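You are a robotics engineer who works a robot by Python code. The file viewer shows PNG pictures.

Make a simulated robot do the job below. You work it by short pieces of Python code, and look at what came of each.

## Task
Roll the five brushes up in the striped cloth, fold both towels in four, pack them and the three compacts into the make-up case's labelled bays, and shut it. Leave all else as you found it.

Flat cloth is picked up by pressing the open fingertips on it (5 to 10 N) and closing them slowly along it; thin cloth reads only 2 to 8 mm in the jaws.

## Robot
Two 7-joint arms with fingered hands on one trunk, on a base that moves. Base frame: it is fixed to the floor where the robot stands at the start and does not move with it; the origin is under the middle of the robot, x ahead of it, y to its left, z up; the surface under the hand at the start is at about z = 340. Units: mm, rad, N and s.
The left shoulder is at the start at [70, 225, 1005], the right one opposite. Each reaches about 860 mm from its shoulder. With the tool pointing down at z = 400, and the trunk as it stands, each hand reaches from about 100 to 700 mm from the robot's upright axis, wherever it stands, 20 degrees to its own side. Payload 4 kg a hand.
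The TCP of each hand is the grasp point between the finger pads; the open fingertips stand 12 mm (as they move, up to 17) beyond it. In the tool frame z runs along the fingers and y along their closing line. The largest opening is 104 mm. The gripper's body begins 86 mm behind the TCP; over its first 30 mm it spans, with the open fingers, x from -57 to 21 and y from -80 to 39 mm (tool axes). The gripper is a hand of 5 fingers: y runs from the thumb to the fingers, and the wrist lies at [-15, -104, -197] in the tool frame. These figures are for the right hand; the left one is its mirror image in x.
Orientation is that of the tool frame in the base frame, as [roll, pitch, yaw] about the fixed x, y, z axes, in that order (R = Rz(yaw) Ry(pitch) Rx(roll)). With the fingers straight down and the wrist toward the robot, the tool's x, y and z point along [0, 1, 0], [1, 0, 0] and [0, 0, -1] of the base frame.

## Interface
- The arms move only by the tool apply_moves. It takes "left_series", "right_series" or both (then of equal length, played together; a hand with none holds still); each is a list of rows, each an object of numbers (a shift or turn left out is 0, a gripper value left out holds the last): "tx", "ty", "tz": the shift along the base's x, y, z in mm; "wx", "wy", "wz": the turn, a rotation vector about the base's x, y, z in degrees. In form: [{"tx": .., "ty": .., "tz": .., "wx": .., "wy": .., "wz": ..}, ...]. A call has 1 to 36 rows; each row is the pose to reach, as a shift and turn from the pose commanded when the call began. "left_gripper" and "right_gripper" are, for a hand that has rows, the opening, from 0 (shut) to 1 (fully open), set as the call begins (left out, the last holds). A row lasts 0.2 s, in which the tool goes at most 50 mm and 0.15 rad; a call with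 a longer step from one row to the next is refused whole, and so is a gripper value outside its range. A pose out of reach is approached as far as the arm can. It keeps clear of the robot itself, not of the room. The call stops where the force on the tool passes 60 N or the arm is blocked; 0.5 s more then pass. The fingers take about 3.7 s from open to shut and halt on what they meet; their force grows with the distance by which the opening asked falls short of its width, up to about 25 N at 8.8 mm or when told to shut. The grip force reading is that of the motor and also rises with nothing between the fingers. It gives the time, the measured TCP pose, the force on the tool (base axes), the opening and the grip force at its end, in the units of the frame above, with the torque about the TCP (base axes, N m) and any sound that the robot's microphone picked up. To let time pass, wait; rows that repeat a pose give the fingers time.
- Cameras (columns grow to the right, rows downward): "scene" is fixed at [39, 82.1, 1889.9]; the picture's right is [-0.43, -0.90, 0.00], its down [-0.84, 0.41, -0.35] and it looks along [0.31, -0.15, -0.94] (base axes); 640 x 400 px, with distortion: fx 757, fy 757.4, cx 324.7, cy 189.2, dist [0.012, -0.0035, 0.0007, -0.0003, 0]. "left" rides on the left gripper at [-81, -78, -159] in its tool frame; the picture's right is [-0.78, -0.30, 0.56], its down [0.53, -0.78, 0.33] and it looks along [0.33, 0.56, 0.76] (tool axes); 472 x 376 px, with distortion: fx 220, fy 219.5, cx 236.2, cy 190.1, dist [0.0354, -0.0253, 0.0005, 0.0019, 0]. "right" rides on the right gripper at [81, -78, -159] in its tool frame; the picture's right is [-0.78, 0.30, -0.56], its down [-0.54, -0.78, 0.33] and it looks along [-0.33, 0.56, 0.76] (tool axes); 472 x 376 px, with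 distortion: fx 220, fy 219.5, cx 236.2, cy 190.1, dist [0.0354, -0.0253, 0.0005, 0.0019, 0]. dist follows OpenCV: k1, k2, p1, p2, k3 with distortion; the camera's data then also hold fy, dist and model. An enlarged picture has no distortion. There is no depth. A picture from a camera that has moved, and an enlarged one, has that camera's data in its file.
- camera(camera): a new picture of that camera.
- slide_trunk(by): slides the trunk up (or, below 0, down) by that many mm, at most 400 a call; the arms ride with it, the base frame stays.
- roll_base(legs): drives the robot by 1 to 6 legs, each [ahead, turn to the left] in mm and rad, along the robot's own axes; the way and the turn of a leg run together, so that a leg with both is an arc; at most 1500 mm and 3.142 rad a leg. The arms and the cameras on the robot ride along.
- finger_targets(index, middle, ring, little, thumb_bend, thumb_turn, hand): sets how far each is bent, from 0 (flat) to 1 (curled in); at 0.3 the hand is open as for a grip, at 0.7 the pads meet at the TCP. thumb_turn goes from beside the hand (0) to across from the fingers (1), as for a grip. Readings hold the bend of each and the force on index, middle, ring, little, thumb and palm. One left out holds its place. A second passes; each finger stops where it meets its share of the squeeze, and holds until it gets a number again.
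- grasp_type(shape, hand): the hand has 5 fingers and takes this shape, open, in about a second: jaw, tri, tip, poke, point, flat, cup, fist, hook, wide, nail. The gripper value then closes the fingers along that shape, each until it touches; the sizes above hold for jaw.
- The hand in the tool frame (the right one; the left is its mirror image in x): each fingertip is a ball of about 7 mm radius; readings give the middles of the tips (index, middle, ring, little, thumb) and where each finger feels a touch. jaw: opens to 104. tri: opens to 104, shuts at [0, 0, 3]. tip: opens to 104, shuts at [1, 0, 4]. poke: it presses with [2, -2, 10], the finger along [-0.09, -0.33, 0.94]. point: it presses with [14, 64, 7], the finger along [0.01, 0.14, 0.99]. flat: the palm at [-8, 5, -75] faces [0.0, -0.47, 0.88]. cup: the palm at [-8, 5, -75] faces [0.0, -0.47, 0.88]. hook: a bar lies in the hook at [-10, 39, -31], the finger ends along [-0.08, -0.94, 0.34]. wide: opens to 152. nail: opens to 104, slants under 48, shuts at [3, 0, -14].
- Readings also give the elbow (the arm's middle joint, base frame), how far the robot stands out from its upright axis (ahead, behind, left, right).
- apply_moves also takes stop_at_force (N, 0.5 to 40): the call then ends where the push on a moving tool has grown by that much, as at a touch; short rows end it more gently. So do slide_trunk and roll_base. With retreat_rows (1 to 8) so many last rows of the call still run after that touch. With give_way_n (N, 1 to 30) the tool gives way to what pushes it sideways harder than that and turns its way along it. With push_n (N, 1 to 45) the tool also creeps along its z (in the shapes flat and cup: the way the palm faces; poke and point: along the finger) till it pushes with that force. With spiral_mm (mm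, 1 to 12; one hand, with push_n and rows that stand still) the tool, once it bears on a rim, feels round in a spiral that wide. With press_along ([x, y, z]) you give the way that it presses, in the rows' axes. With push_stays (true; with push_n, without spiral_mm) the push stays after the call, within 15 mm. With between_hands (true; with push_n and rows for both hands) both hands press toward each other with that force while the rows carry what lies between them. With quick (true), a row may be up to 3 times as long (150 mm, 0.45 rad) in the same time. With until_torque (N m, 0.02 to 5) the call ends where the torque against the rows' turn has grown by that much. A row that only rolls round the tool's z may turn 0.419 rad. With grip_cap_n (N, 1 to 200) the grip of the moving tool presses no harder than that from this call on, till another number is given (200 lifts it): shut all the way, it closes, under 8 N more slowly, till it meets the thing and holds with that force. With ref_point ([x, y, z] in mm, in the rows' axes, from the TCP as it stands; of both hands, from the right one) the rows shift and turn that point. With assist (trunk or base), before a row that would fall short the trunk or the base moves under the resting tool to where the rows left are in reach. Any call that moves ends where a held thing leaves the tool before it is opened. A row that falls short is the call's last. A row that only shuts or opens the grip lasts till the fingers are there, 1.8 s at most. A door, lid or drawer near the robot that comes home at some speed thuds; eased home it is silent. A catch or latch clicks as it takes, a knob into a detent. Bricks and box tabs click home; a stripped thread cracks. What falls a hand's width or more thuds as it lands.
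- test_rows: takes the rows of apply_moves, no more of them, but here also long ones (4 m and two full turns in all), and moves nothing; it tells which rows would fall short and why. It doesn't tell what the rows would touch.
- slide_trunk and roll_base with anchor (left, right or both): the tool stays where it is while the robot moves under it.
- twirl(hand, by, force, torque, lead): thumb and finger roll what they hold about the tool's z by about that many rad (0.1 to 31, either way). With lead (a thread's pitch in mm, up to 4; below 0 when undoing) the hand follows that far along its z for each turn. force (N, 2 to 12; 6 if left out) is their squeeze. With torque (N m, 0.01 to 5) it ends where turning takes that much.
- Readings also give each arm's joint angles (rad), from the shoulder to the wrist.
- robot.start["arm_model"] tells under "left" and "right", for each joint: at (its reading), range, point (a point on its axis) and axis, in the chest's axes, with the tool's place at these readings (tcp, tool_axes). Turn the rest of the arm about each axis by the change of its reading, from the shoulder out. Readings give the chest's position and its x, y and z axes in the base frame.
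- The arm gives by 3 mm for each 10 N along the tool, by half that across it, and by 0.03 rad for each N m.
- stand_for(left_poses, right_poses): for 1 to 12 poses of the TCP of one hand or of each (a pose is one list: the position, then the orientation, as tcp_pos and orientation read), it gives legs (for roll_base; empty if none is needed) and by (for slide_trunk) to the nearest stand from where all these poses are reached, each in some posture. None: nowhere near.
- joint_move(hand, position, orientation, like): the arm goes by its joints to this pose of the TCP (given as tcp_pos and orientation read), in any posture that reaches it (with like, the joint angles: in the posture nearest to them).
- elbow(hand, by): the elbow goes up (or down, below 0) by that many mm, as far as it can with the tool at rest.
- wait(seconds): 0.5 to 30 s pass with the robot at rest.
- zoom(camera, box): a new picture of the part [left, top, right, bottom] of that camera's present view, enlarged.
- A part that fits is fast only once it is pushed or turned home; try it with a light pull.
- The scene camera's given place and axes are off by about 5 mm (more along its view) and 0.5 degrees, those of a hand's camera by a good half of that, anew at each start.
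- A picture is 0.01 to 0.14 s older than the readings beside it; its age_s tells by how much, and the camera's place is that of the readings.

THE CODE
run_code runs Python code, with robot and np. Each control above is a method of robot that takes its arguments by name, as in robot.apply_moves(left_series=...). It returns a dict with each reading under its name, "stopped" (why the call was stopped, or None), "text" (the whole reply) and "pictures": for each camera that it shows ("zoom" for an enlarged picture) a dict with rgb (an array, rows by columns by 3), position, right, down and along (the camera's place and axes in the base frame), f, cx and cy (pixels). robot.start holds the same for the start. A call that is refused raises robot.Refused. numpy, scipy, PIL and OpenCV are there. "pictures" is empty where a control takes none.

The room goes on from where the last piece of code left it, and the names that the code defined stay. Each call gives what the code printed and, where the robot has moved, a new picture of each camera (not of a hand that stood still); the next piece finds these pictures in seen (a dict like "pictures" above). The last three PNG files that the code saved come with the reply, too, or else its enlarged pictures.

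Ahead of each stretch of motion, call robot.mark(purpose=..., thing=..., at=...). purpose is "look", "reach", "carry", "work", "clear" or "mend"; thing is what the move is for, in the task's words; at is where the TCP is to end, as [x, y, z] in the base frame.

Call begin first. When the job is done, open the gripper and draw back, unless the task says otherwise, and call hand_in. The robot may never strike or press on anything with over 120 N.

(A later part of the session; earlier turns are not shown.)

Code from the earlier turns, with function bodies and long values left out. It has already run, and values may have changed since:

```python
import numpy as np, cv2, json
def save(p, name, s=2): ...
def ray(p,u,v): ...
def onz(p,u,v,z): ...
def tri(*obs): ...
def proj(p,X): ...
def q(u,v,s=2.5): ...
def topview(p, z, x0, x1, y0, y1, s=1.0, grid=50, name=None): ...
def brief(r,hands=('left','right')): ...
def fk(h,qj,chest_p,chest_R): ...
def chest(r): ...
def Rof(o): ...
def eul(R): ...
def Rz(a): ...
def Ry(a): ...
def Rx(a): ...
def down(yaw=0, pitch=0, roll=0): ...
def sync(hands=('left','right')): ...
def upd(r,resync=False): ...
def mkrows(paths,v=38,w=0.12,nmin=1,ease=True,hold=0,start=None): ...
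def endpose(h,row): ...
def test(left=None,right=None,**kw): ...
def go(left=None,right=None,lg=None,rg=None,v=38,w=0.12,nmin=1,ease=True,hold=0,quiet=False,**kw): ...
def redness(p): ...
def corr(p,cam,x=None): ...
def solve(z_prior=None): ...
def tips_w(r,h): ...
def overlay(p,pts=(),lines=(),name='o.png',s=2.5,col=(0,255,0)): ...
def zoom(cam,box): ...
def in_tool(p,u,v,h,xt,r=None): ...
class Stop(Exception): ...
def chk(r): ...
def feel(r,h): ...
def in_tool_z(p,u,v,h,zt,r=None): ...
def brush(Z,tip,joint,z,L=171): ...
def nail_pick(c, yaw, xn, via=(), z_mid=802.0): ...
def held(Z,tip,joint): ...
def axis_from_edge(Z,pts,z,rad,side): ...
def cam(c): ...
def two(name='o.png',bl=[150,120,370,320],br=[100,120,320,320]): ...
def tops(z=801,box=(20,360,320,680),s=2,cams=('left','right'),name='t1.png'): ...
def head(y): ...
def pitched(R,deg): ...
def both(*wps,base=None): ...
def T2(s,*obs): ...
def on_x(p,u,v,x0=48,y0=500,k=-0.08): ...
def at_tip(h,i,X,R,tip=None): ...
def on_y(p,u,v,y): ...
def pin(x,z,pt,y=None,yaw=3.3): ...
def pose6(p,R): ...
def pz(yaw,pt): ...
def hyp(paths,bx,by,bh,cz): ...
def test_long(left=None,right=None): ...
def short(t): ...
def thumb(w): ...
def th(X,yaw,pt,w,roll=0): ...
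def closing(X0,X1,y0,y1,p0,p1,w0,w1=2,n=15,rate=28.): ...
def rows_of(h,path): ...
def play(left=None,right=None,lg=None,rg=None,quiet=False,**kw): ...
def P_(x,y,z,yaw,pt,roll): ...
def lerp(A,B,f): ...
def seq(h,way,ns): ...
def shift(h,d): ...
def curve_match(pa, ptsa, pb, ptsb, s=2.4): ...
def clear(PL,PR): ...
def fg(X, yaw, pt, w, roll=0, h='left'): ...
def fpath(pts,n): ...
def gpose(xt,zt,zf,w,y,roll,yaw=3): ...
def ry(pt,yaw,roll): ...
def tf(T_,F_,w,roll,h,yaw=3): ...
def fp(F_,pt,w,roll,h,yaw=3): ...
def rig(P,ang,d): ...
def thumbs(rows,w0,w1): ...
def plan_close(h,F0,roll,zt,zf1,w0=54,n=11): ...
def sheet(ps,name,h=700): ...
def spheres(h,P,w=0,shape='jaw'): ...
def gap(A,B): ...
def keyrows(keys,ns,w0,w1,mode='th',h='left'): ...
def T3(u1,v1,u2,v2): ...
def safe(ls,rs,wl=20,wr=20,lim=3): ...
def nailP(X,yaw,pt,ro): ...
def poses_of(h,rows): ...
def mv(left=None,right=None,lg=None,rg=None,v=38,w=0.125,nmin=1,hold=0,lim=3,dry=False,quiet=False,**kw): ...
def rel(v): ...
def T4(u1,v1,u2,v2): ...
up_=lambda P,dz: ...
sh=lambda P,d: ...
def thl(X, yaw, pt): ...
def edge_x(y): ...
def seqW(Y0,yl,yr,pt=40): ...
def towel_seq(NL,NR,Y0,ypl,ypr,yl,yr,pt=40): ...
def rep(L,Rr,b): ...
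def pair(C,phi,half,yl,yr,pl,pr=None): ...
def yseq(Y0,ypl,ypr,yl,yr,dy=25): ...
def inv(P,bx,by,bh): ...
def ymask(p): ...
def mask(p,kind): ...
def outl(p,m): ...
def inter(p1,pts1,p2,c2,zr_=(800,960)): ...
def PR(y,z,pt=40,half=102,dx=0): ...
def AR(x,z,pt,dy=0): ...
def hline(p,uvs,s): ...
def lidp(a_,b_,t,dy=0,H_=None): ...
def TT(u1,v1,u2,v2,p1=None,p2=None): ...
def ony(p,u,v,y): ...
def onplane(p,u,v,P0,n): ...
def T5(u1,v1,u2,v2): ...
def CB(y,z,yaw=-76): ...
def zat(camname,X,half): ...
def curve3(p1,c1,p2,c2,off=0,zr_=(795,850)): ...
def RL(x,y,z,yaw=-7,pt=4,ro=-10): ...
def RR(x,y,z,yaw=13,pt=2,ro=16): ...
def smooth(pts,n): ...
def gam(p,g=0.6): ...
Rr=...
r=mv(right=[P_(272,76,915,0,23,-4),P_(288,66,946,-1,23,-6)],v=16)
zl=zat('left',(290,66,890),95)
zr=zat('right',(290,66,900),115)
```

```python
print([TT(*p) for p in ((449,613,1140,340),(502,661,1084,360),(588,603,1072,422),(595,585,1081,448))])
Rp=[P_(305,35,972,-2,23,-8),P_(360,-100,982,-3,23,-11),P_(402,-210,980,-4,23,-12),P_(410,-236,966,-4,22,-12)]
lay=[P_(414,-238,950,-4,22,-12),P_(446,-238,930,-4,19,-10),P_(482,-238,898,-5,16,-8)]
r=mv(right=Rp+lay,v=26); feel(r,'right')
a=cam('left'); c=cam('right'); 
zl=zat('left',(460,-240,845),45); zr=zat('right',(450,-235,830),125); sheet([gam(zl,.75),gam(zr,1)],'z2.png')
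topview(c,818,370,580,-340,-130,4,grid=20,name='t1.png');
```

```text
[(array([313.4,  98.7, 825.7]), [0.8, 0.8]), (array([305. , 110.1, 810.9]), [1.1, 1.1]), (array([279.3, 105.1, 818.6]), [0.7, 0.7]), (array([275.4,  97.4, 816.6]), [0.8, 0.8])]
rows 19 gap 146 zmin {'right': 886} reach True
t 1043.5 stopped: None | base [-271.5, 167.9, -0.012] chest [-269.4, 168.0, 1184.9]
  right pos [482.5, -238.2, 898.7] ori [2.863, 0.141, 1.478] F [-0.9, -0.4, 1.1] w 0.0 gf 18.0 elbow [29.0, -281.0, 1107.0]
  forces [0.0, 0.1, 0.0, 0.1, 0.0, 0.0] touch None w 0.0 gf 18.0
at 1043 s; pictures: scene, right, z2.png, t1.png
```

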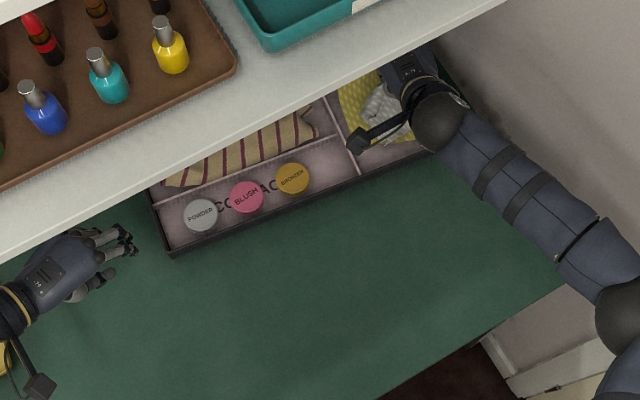

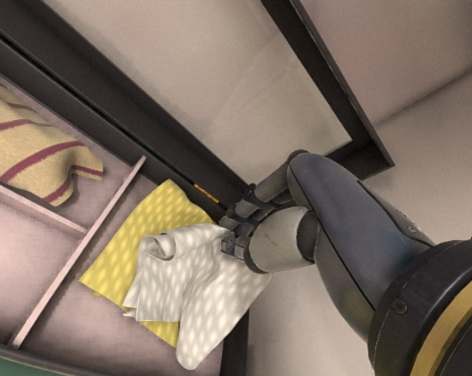

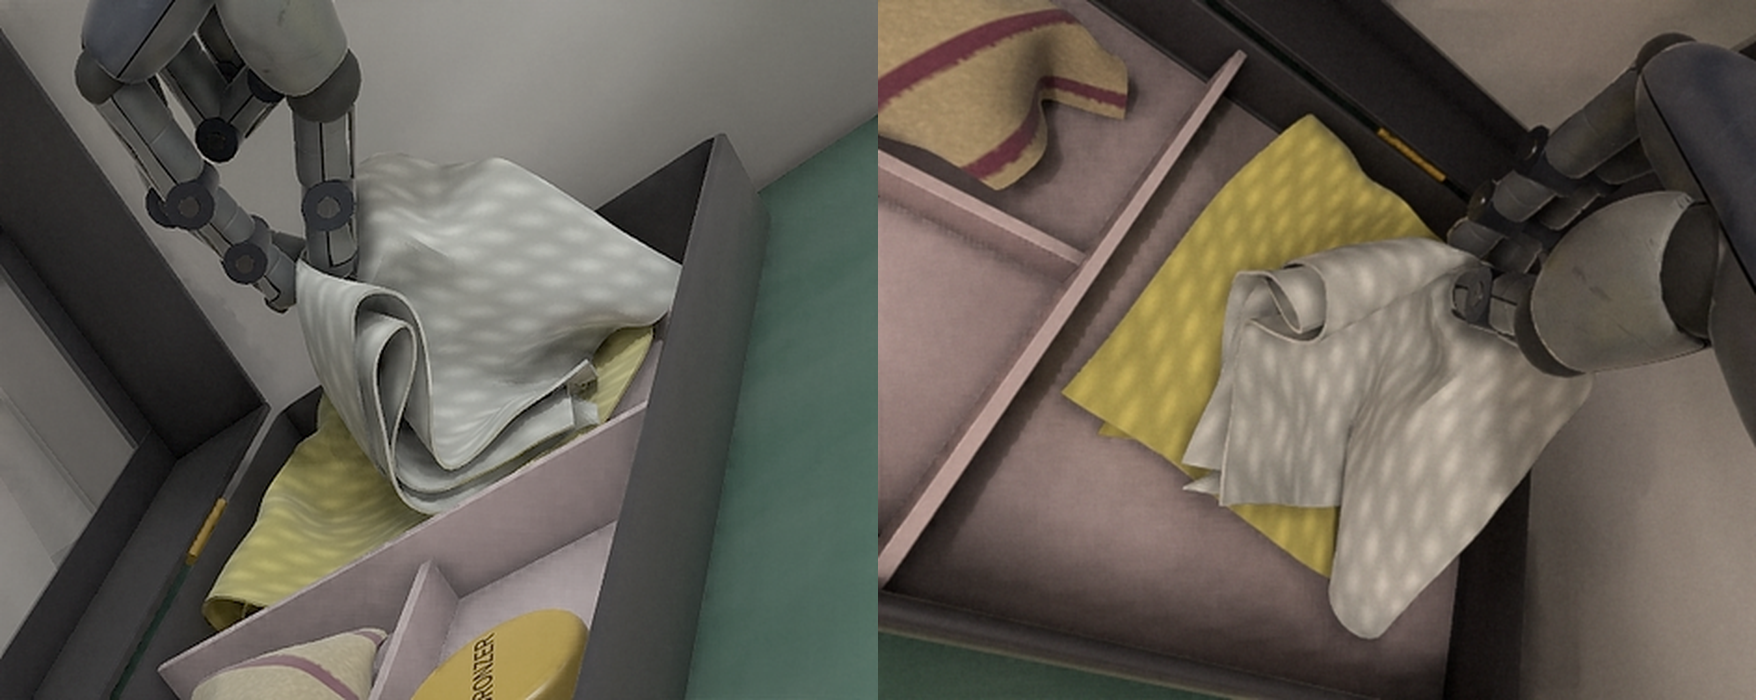

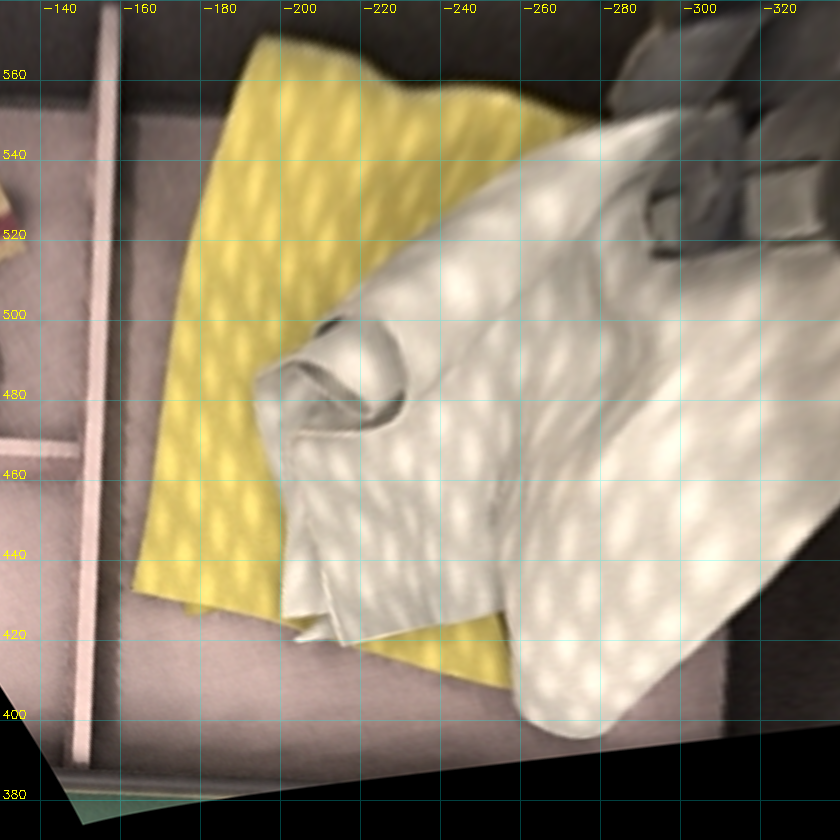

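```python
r=mv(right=[P_(506,-238,878,-5,13,-6),P_(521,-238,858,-5,11,-4),P_(524,-238,844,-5,10,-4)],v=14); feel(r,'right'); print(tips_w(r,'right').round(1)[[0,1,4]])
a=cam('left'); c=cam('right'); 
zl=zat('left',(470,-240,835),42); zr=zat('right',(465,-235,825),125); sheet([gam(zl,.75),gam(zr,1)],'z2.png')
topview(c,822,370,580,-340,-130,4,grid=20,name='t1.png');
```

```text
rows 7 gap 302 zmin {'right': 833} reach True
t 1045.3 stopped: None | base [-271.5, 167.9, -0.012] chest [-269.4, 168.1, 1184.9]
  right pos [524.7, -237.9, 844.4] ori [2.961, 0.069, 1.481] F [-0.3, -0.1, 1.6] w 0.0 gf 18.4 elbow [87.0, -187.0, 1091.0]
  forces [0.0, 0.1, 0.0, 0.1, 0.0, 0.0] touch None w 0.0 gf 18.4
[[ 529.5 -233.   841.3]
 [ 527.2 -248.3  840.2]
 [ 514.9 -239.2  838.6]]
at 1045 s; pictures: scene, right, z2.png, t1.png
```

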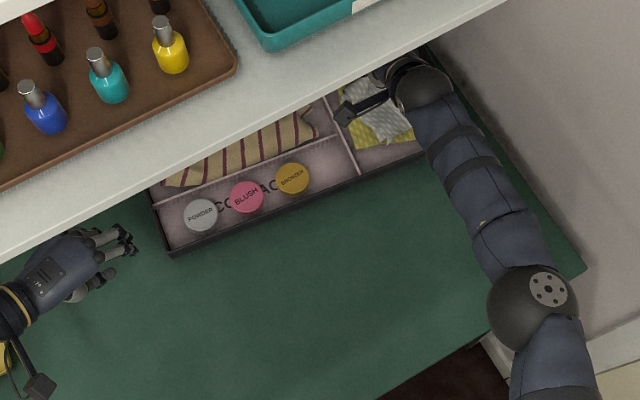

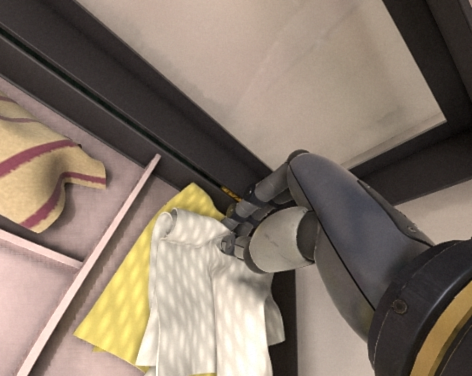

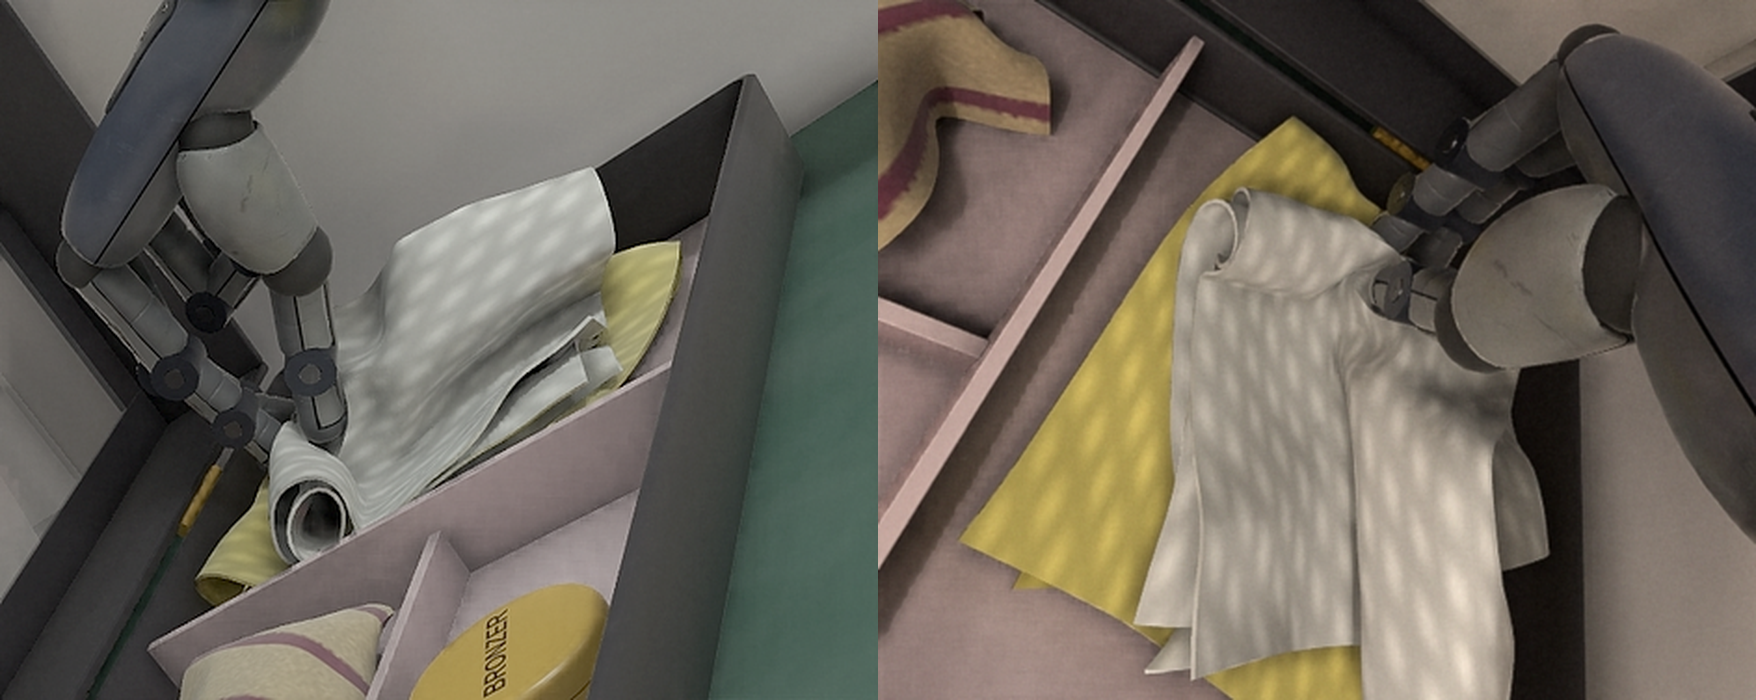

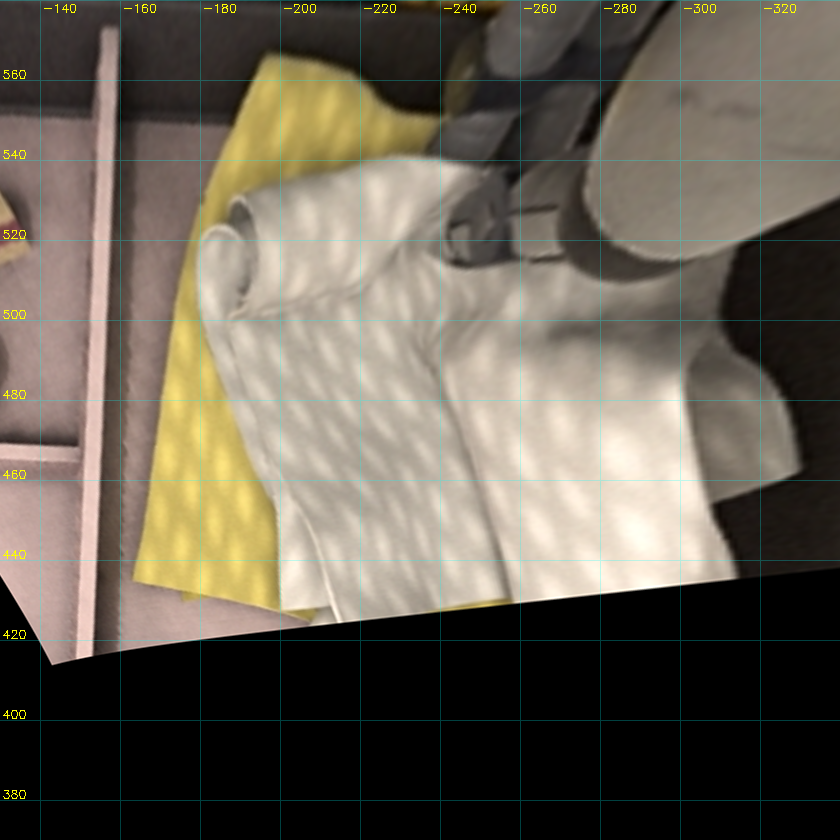

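```python
zr=zoom('right',[130,240,320,376]); zl=zat('left',(455,-265,835),28); sheet([gam(zl,.75),gam(zr,1.1)],'z2.png')
zs=zoom('scene',[335,60,445,160]); save(gam(zs,.8),'z1.png',1.6)
```

```text
at 1045 s; pictures: z2.png, z1.png
```

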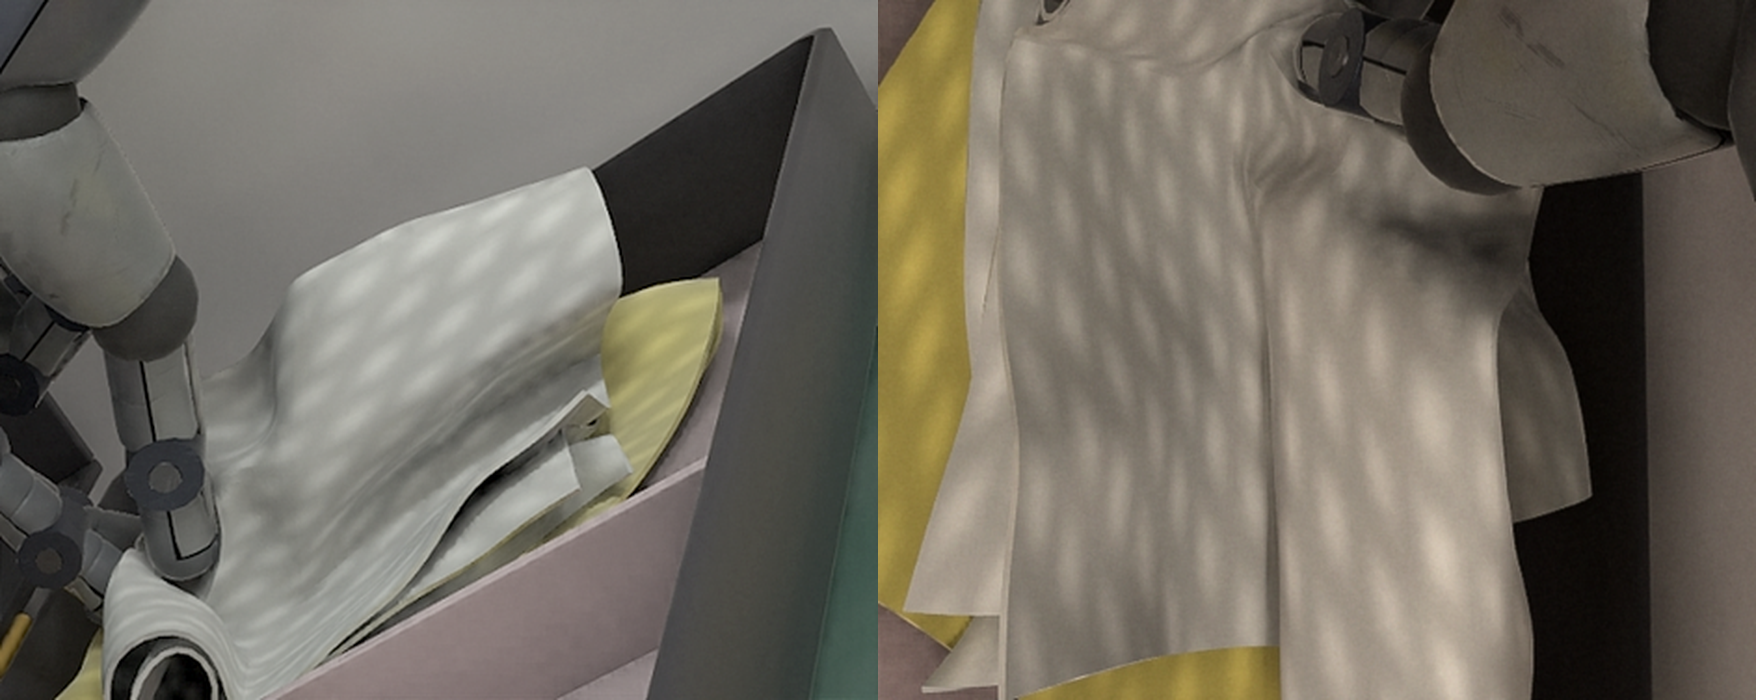

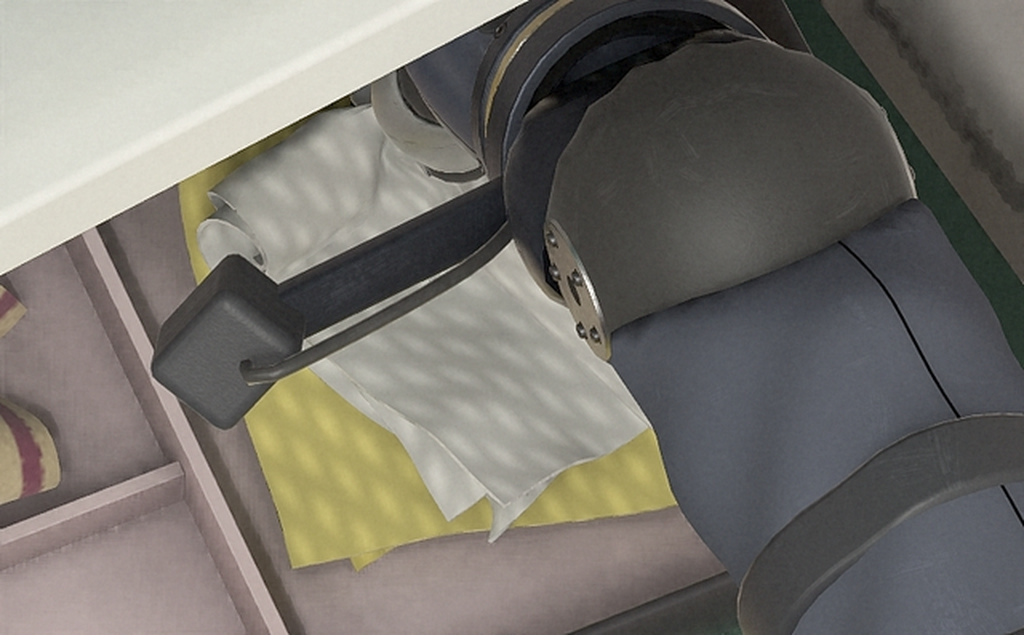

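```python
robot.mark(purpose='mend',thing='white towel',at=[350,-228,945])
Rp=[P_(505,-238,885,-5,14,-6),P_(465,-238,945,-5,20,-9),P_(430,-234,985,-6,24,-12),P_(385,-230,988,-6,26,-14)]
r=mv(right=Rp,v=24); feel(r,'right')
a=cam('left'); c=cam('right'); 
zl=zat('left',(390,-232,920),50); zr=zat('right',(390,-232,930),125); sheet([gam(zl,.75),gam(zr,1)],'z2.png')
```

```text
rows 11 gap 304 zmin {'right': 844} reach True
t 1048.0 stopped: None | base [-271.5, 167.9, -0.012] chest [-269.4, 167.9, 1184.9]
  right pos [385.6, -230.0, 988.5] ori [2.691, 0.243, 1.464] F [1.5, -1.3, 2.1] w 0.0 gf 18.2 elbow [-58.0, -352.0, 1139.0]
  forces [0.1, 0.0, 0.1, 0.0, 0.0, 0.1] touch None w 0.0 gf 18.2
at 1048 s; pictures: scene, right, z2.png
```

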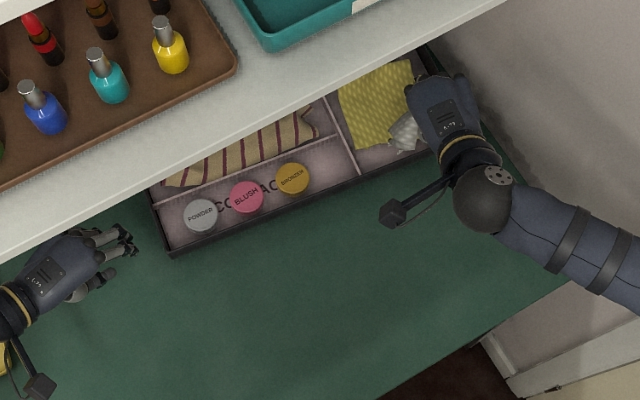

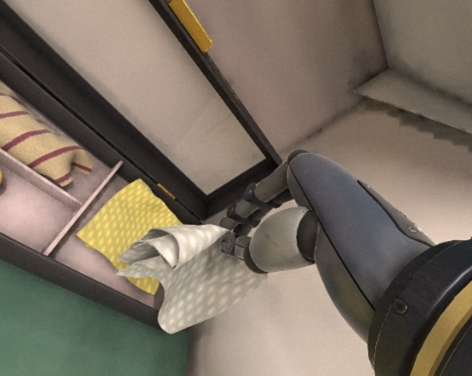

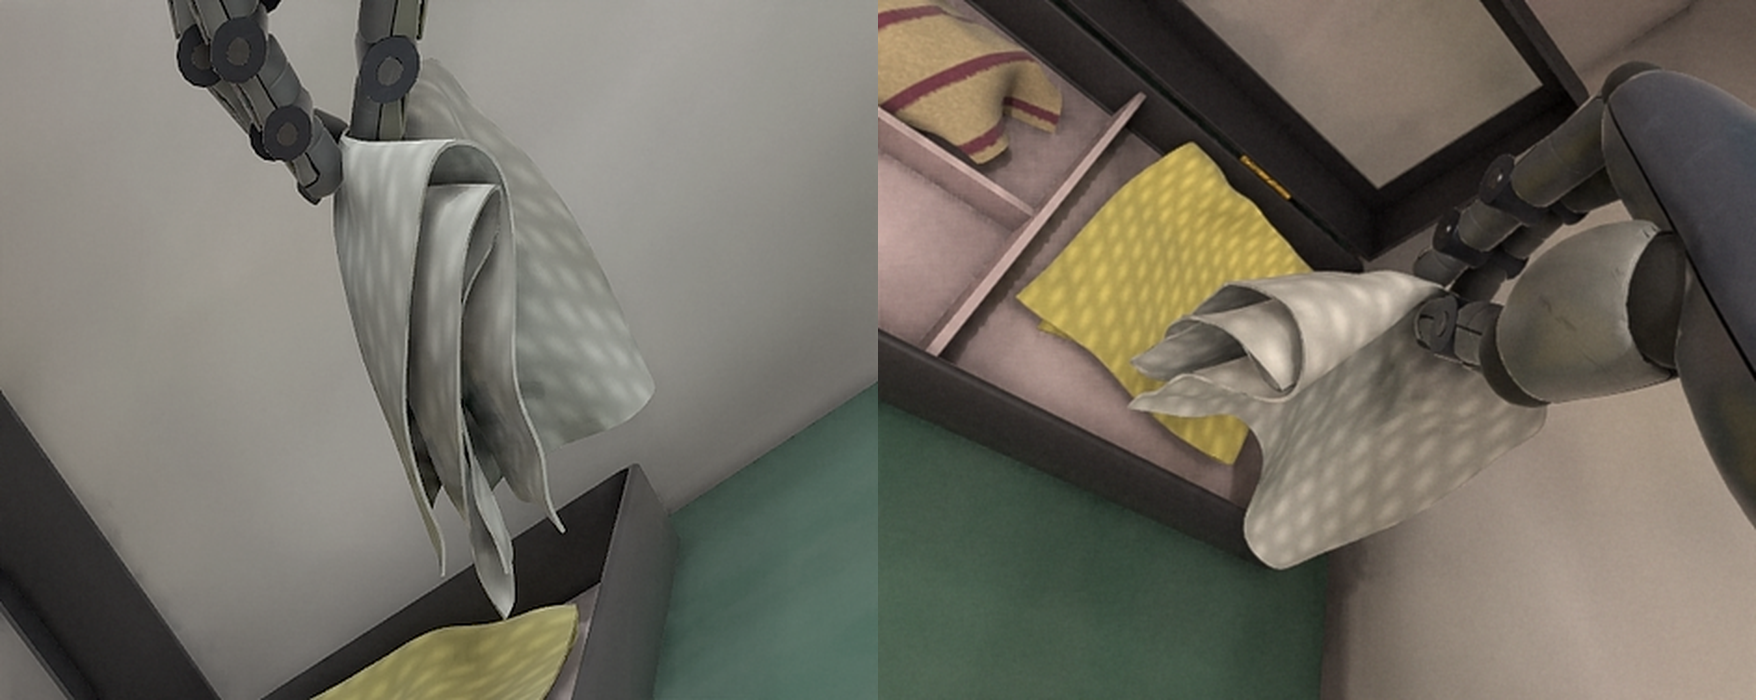

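```python
print([TT(*p) for p in ((443,574,1166,335),(508,615,1132,362),(563,530,1130,405),(650,395,1275,565),(430,62,1545,420),(500,187,1287,385),(470,145,1297,335))])
```

```text
[(array([ 414.8, -206. ,  866. ]), [2.5, 2.5]), (array([ 407.6, -206.1,  844.9]), [1.2, 1.2]), (array([ 381.8, -205.7,  859.3]), [2.3, 2.3]), (array([ 353.1, -283.6,  859.9]), [0.9, 0.9]), (array([ 364.5, -283.9,  983.9]), [1.2, 1.2]), (array([ 351.3, -203.6,  950.4]), [2.0, 2.0]), (array([ 351.6, -191.6,  965.6]), [3.4, 3.4])]
at 1048 s; pictures: none, as the robot has not moved
```

```python
Rp=[P_(352,-226,984,-6,27,-15),P_(346,-225,962,-6,27,-15),P_(350,-226,944,-6,26,-14),P_(375,-228,931,-6,24,-11),P_(407,-231,914,-6,20,-8),P_(438,-234,892,-5,16,-5),P_(463,-236,873,-5,12,-3)]
r=mv(right=Rp,v=17); feel(r,'right')
a=cam('left'); c=cam('right'); 
zl=zat('left',(410,-236,850),48); zr=zat('right',(410,-236,850),140); sheet([gam(zl,.75),gam(zr,1)],'z2.png')
zs=zoom('scene',[335,60,485,200]); save(gam(zs,.8),'z1.png',1.6)
```

```text
rows 14 gap 310 zmin {'right': 862} reach True
t 1054.5 stopped: None | base [-271.5, 167.9, -0.012] chest [-269.6, 167.9, 1186.3]
  right pos [463.9, -236.5, 873.8] ori [2.932, 0.055, 1.479] F [-1.8, -1.5, 1.9] w 0.0 gf 17.2 elbow [23.0, -288.0, 1113.0]
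  forces [0.0, 0.1, 0.0, 0.0, 0.1, 0.0] touch None w 0.0 gf 17.2
at 1054 s; pictures: scene, right, z2.png, z1.png
```

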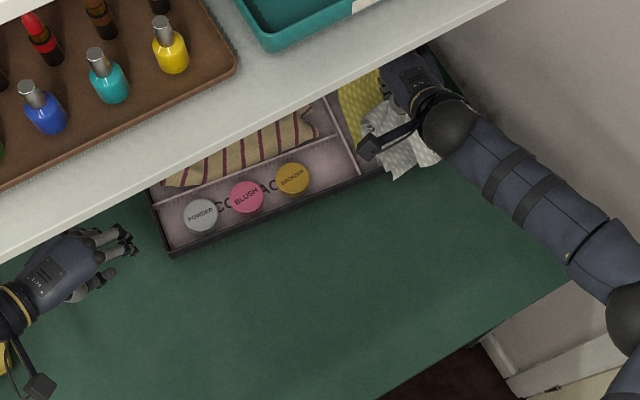

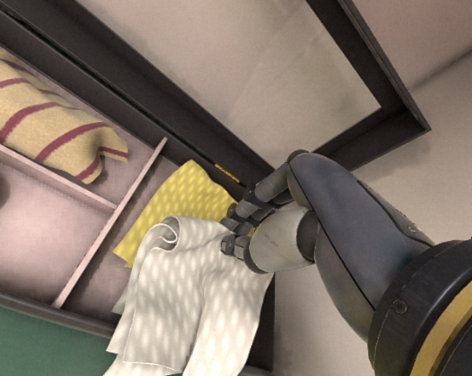

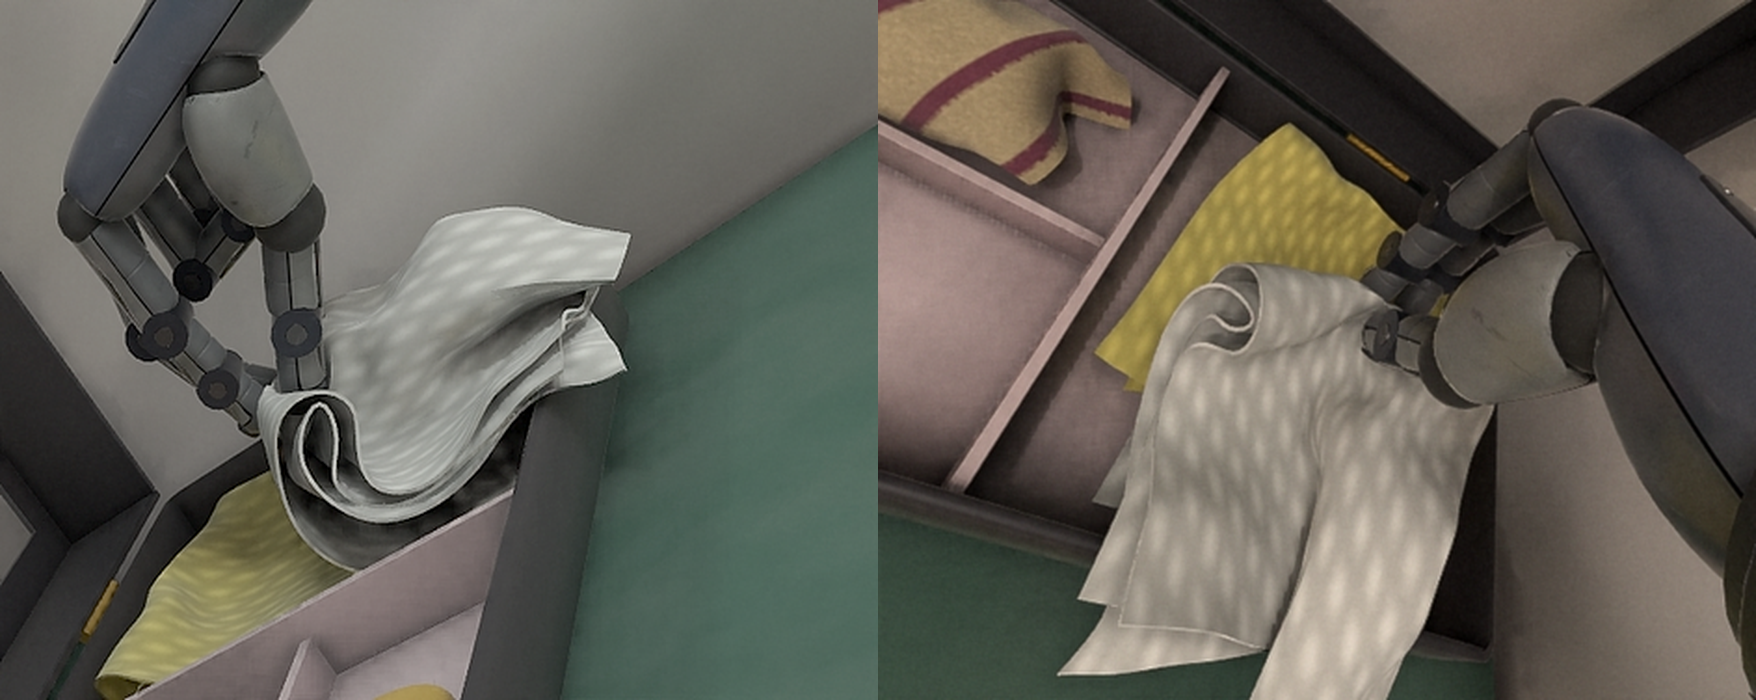

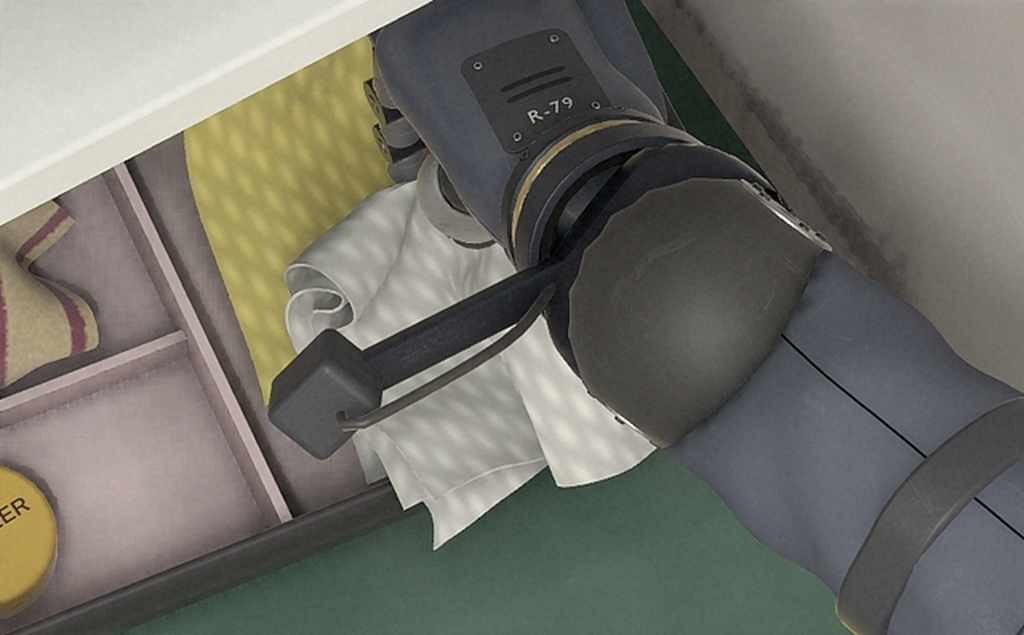

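```python
X=np.array([440,-238,840.])
zl=zat('left',X,55); zs=zat('scene',X,75); pr=cam('right')
sheet([zl,zs],'z1.png'); save(pr,'z2.png')
r=robot.wait(seconds=0.5); brief(r,['right']); feel(r,'right'); print(tips_w(r,'right'))
```

```text
t 1055.0 stopped: None | base [-271.5, 167.9, -0.012] chest [-269.5, 167.9, 1186.3]
  right pos [463.9, -236.5, 873.7] ori [2.932, 0.055, 1.479] F [-2.1, -1.3, 2.0] w 0.0 gf 17.8 elbow [23.0, -288.0, 1113.0]
  forces [0.0, 0.1, 0.1, 0.1, 0.1, 0.1] touch None w 0.0 gf 17.8
[[ 468.8 -231.6  870.8]
 [ 466.8 -247.3  870.5]
 [ 443.3 -256.3  937.7]
 [ 441.6 -267.8  942.7]
 [ 454.3 -237.8  867.6]]
at 1055 s; pictures: scene, z2.png
```

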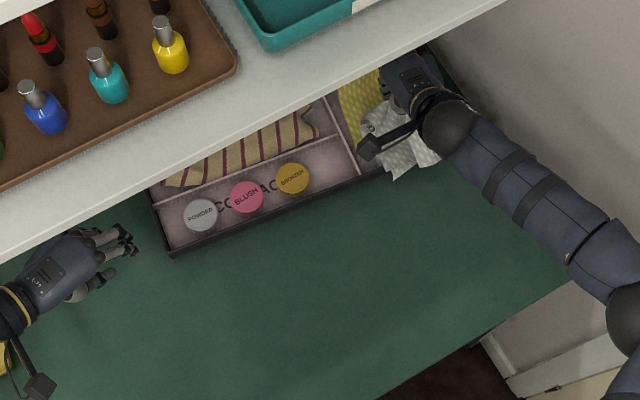

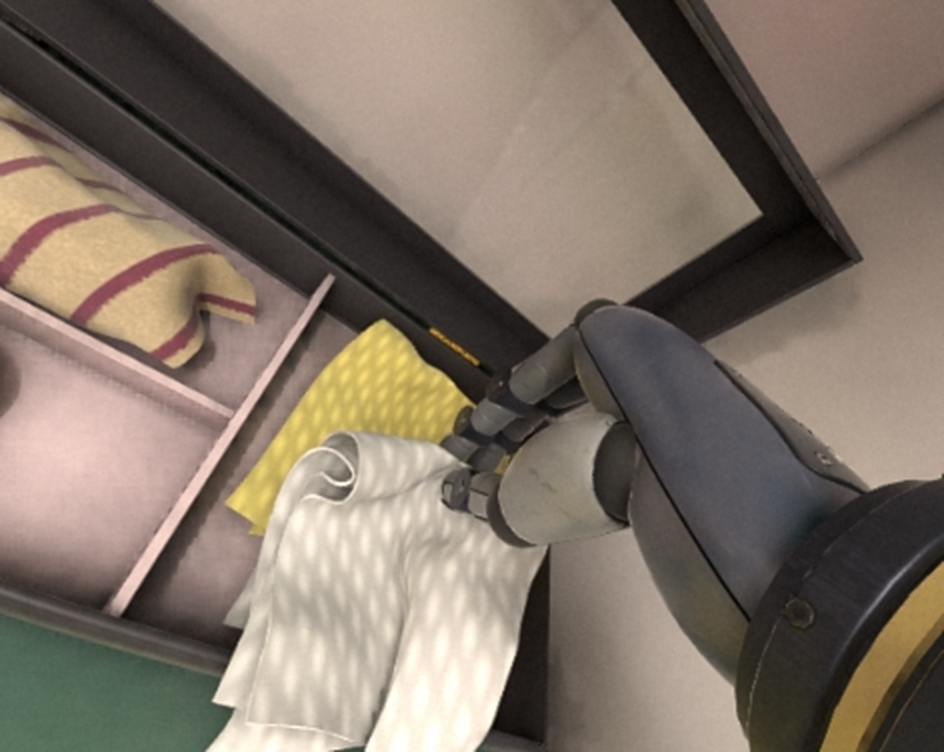

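View /workdir/runs/start0/z1.png

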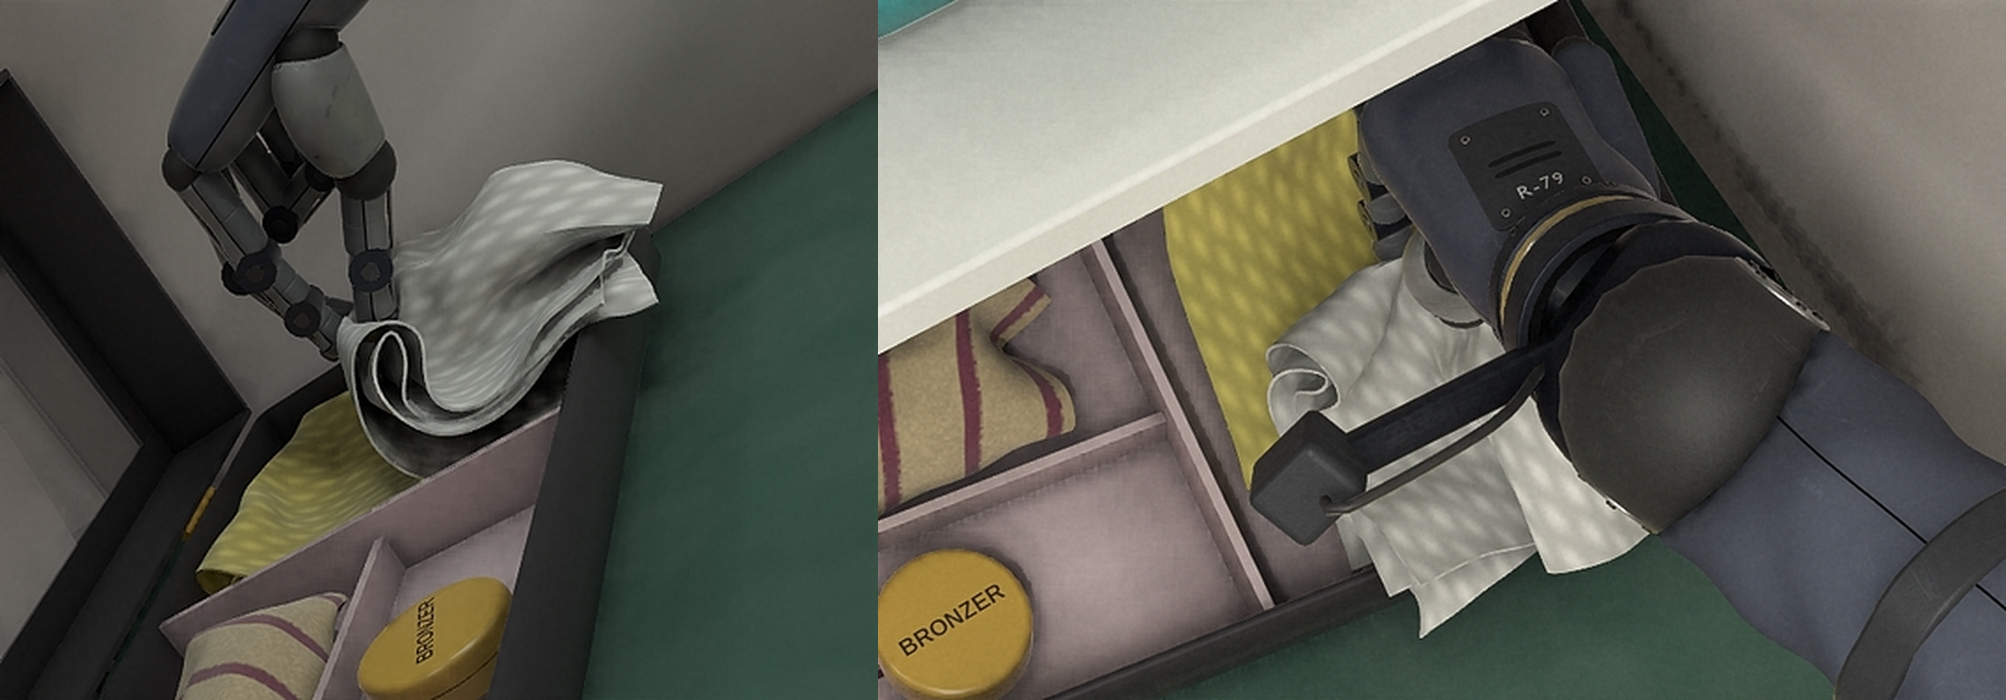

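```python
robot.mark(purpose='carry',thing='white towel',at=[512,-238,853])
r=mv(right=[P_(490,-238,862,-5,11,-3),P_(512,-238,853,-5,10,-3)],v=12)
feel(r,'right')
X=np.array([450,-238,835.])
zl=zat('left',X,55); zs=zat('scene',X,75); pr=cam('right')
sheet([zl,zs],'z1.png')
```

```text
rows 6 gap 308 zmin {'right': 842} reach True
t 1056.4 stopped: None | base [-271.5, 167.9, -0.012] chest [-269.4, 168.1, 1186.3]
  right pos [511.9, -238.4, 853.2] ori [2.965, 0.05, 1.482] F [-1.8, -0.1, 0.7] w 0.0 gf 17.9 elbow [72.0, -221.0, 1101.0]
  forces [0.0, 0.0, 0.0, 0.0, 0.1, 0.0] touch None w 0.0 gf 17.9
at 1057 s; pictures: scene, right
```

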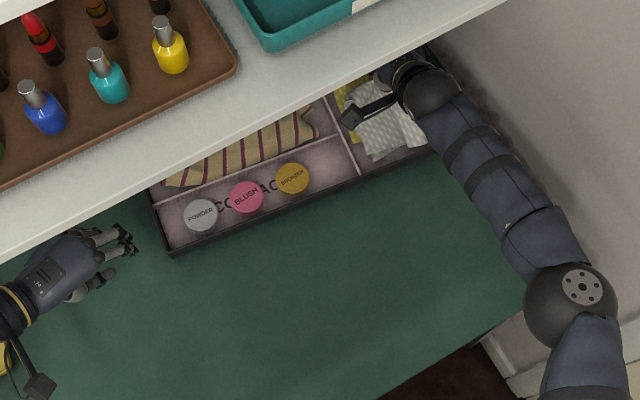

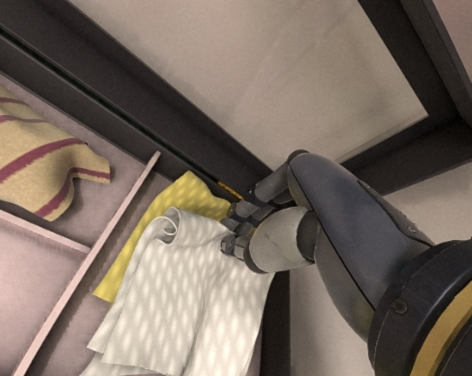

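View /workdir/runs/start0/z1.png

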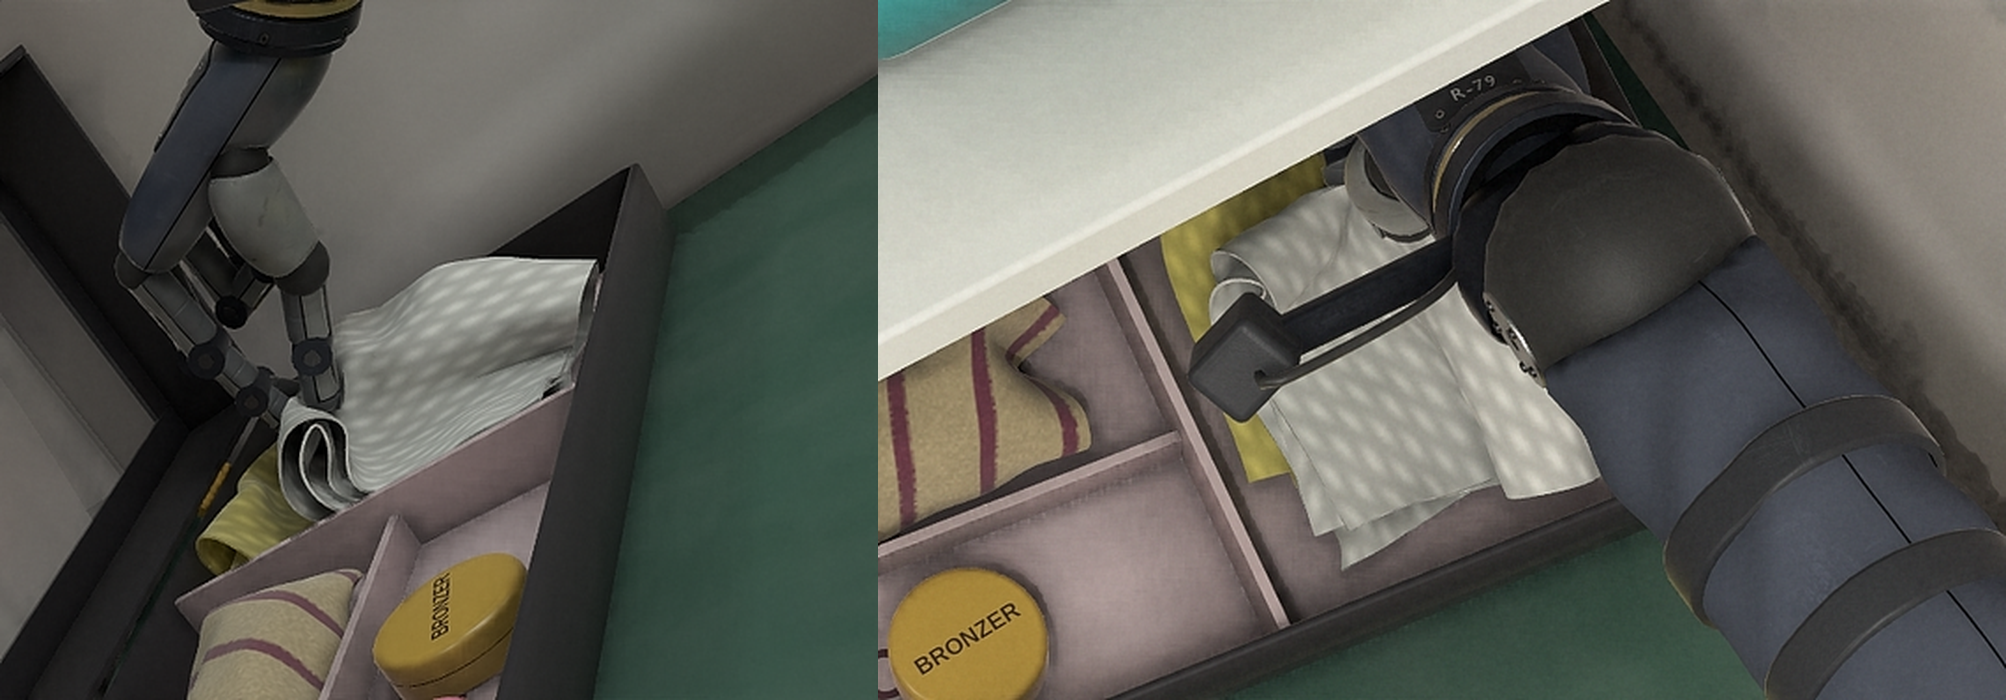

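```python
zr=zoom('right',[60,160,330,376]); zl=zat('left',np.array([450,-255,835.]),38)
sheet([zl,zr],'z1.png')
tv=topview(cam('scene'),830,340,600,-360,-120,s=3,grid=20,name='z2.png')
```

```text
at 1057 s; pictures: z1.png, z2.png
```

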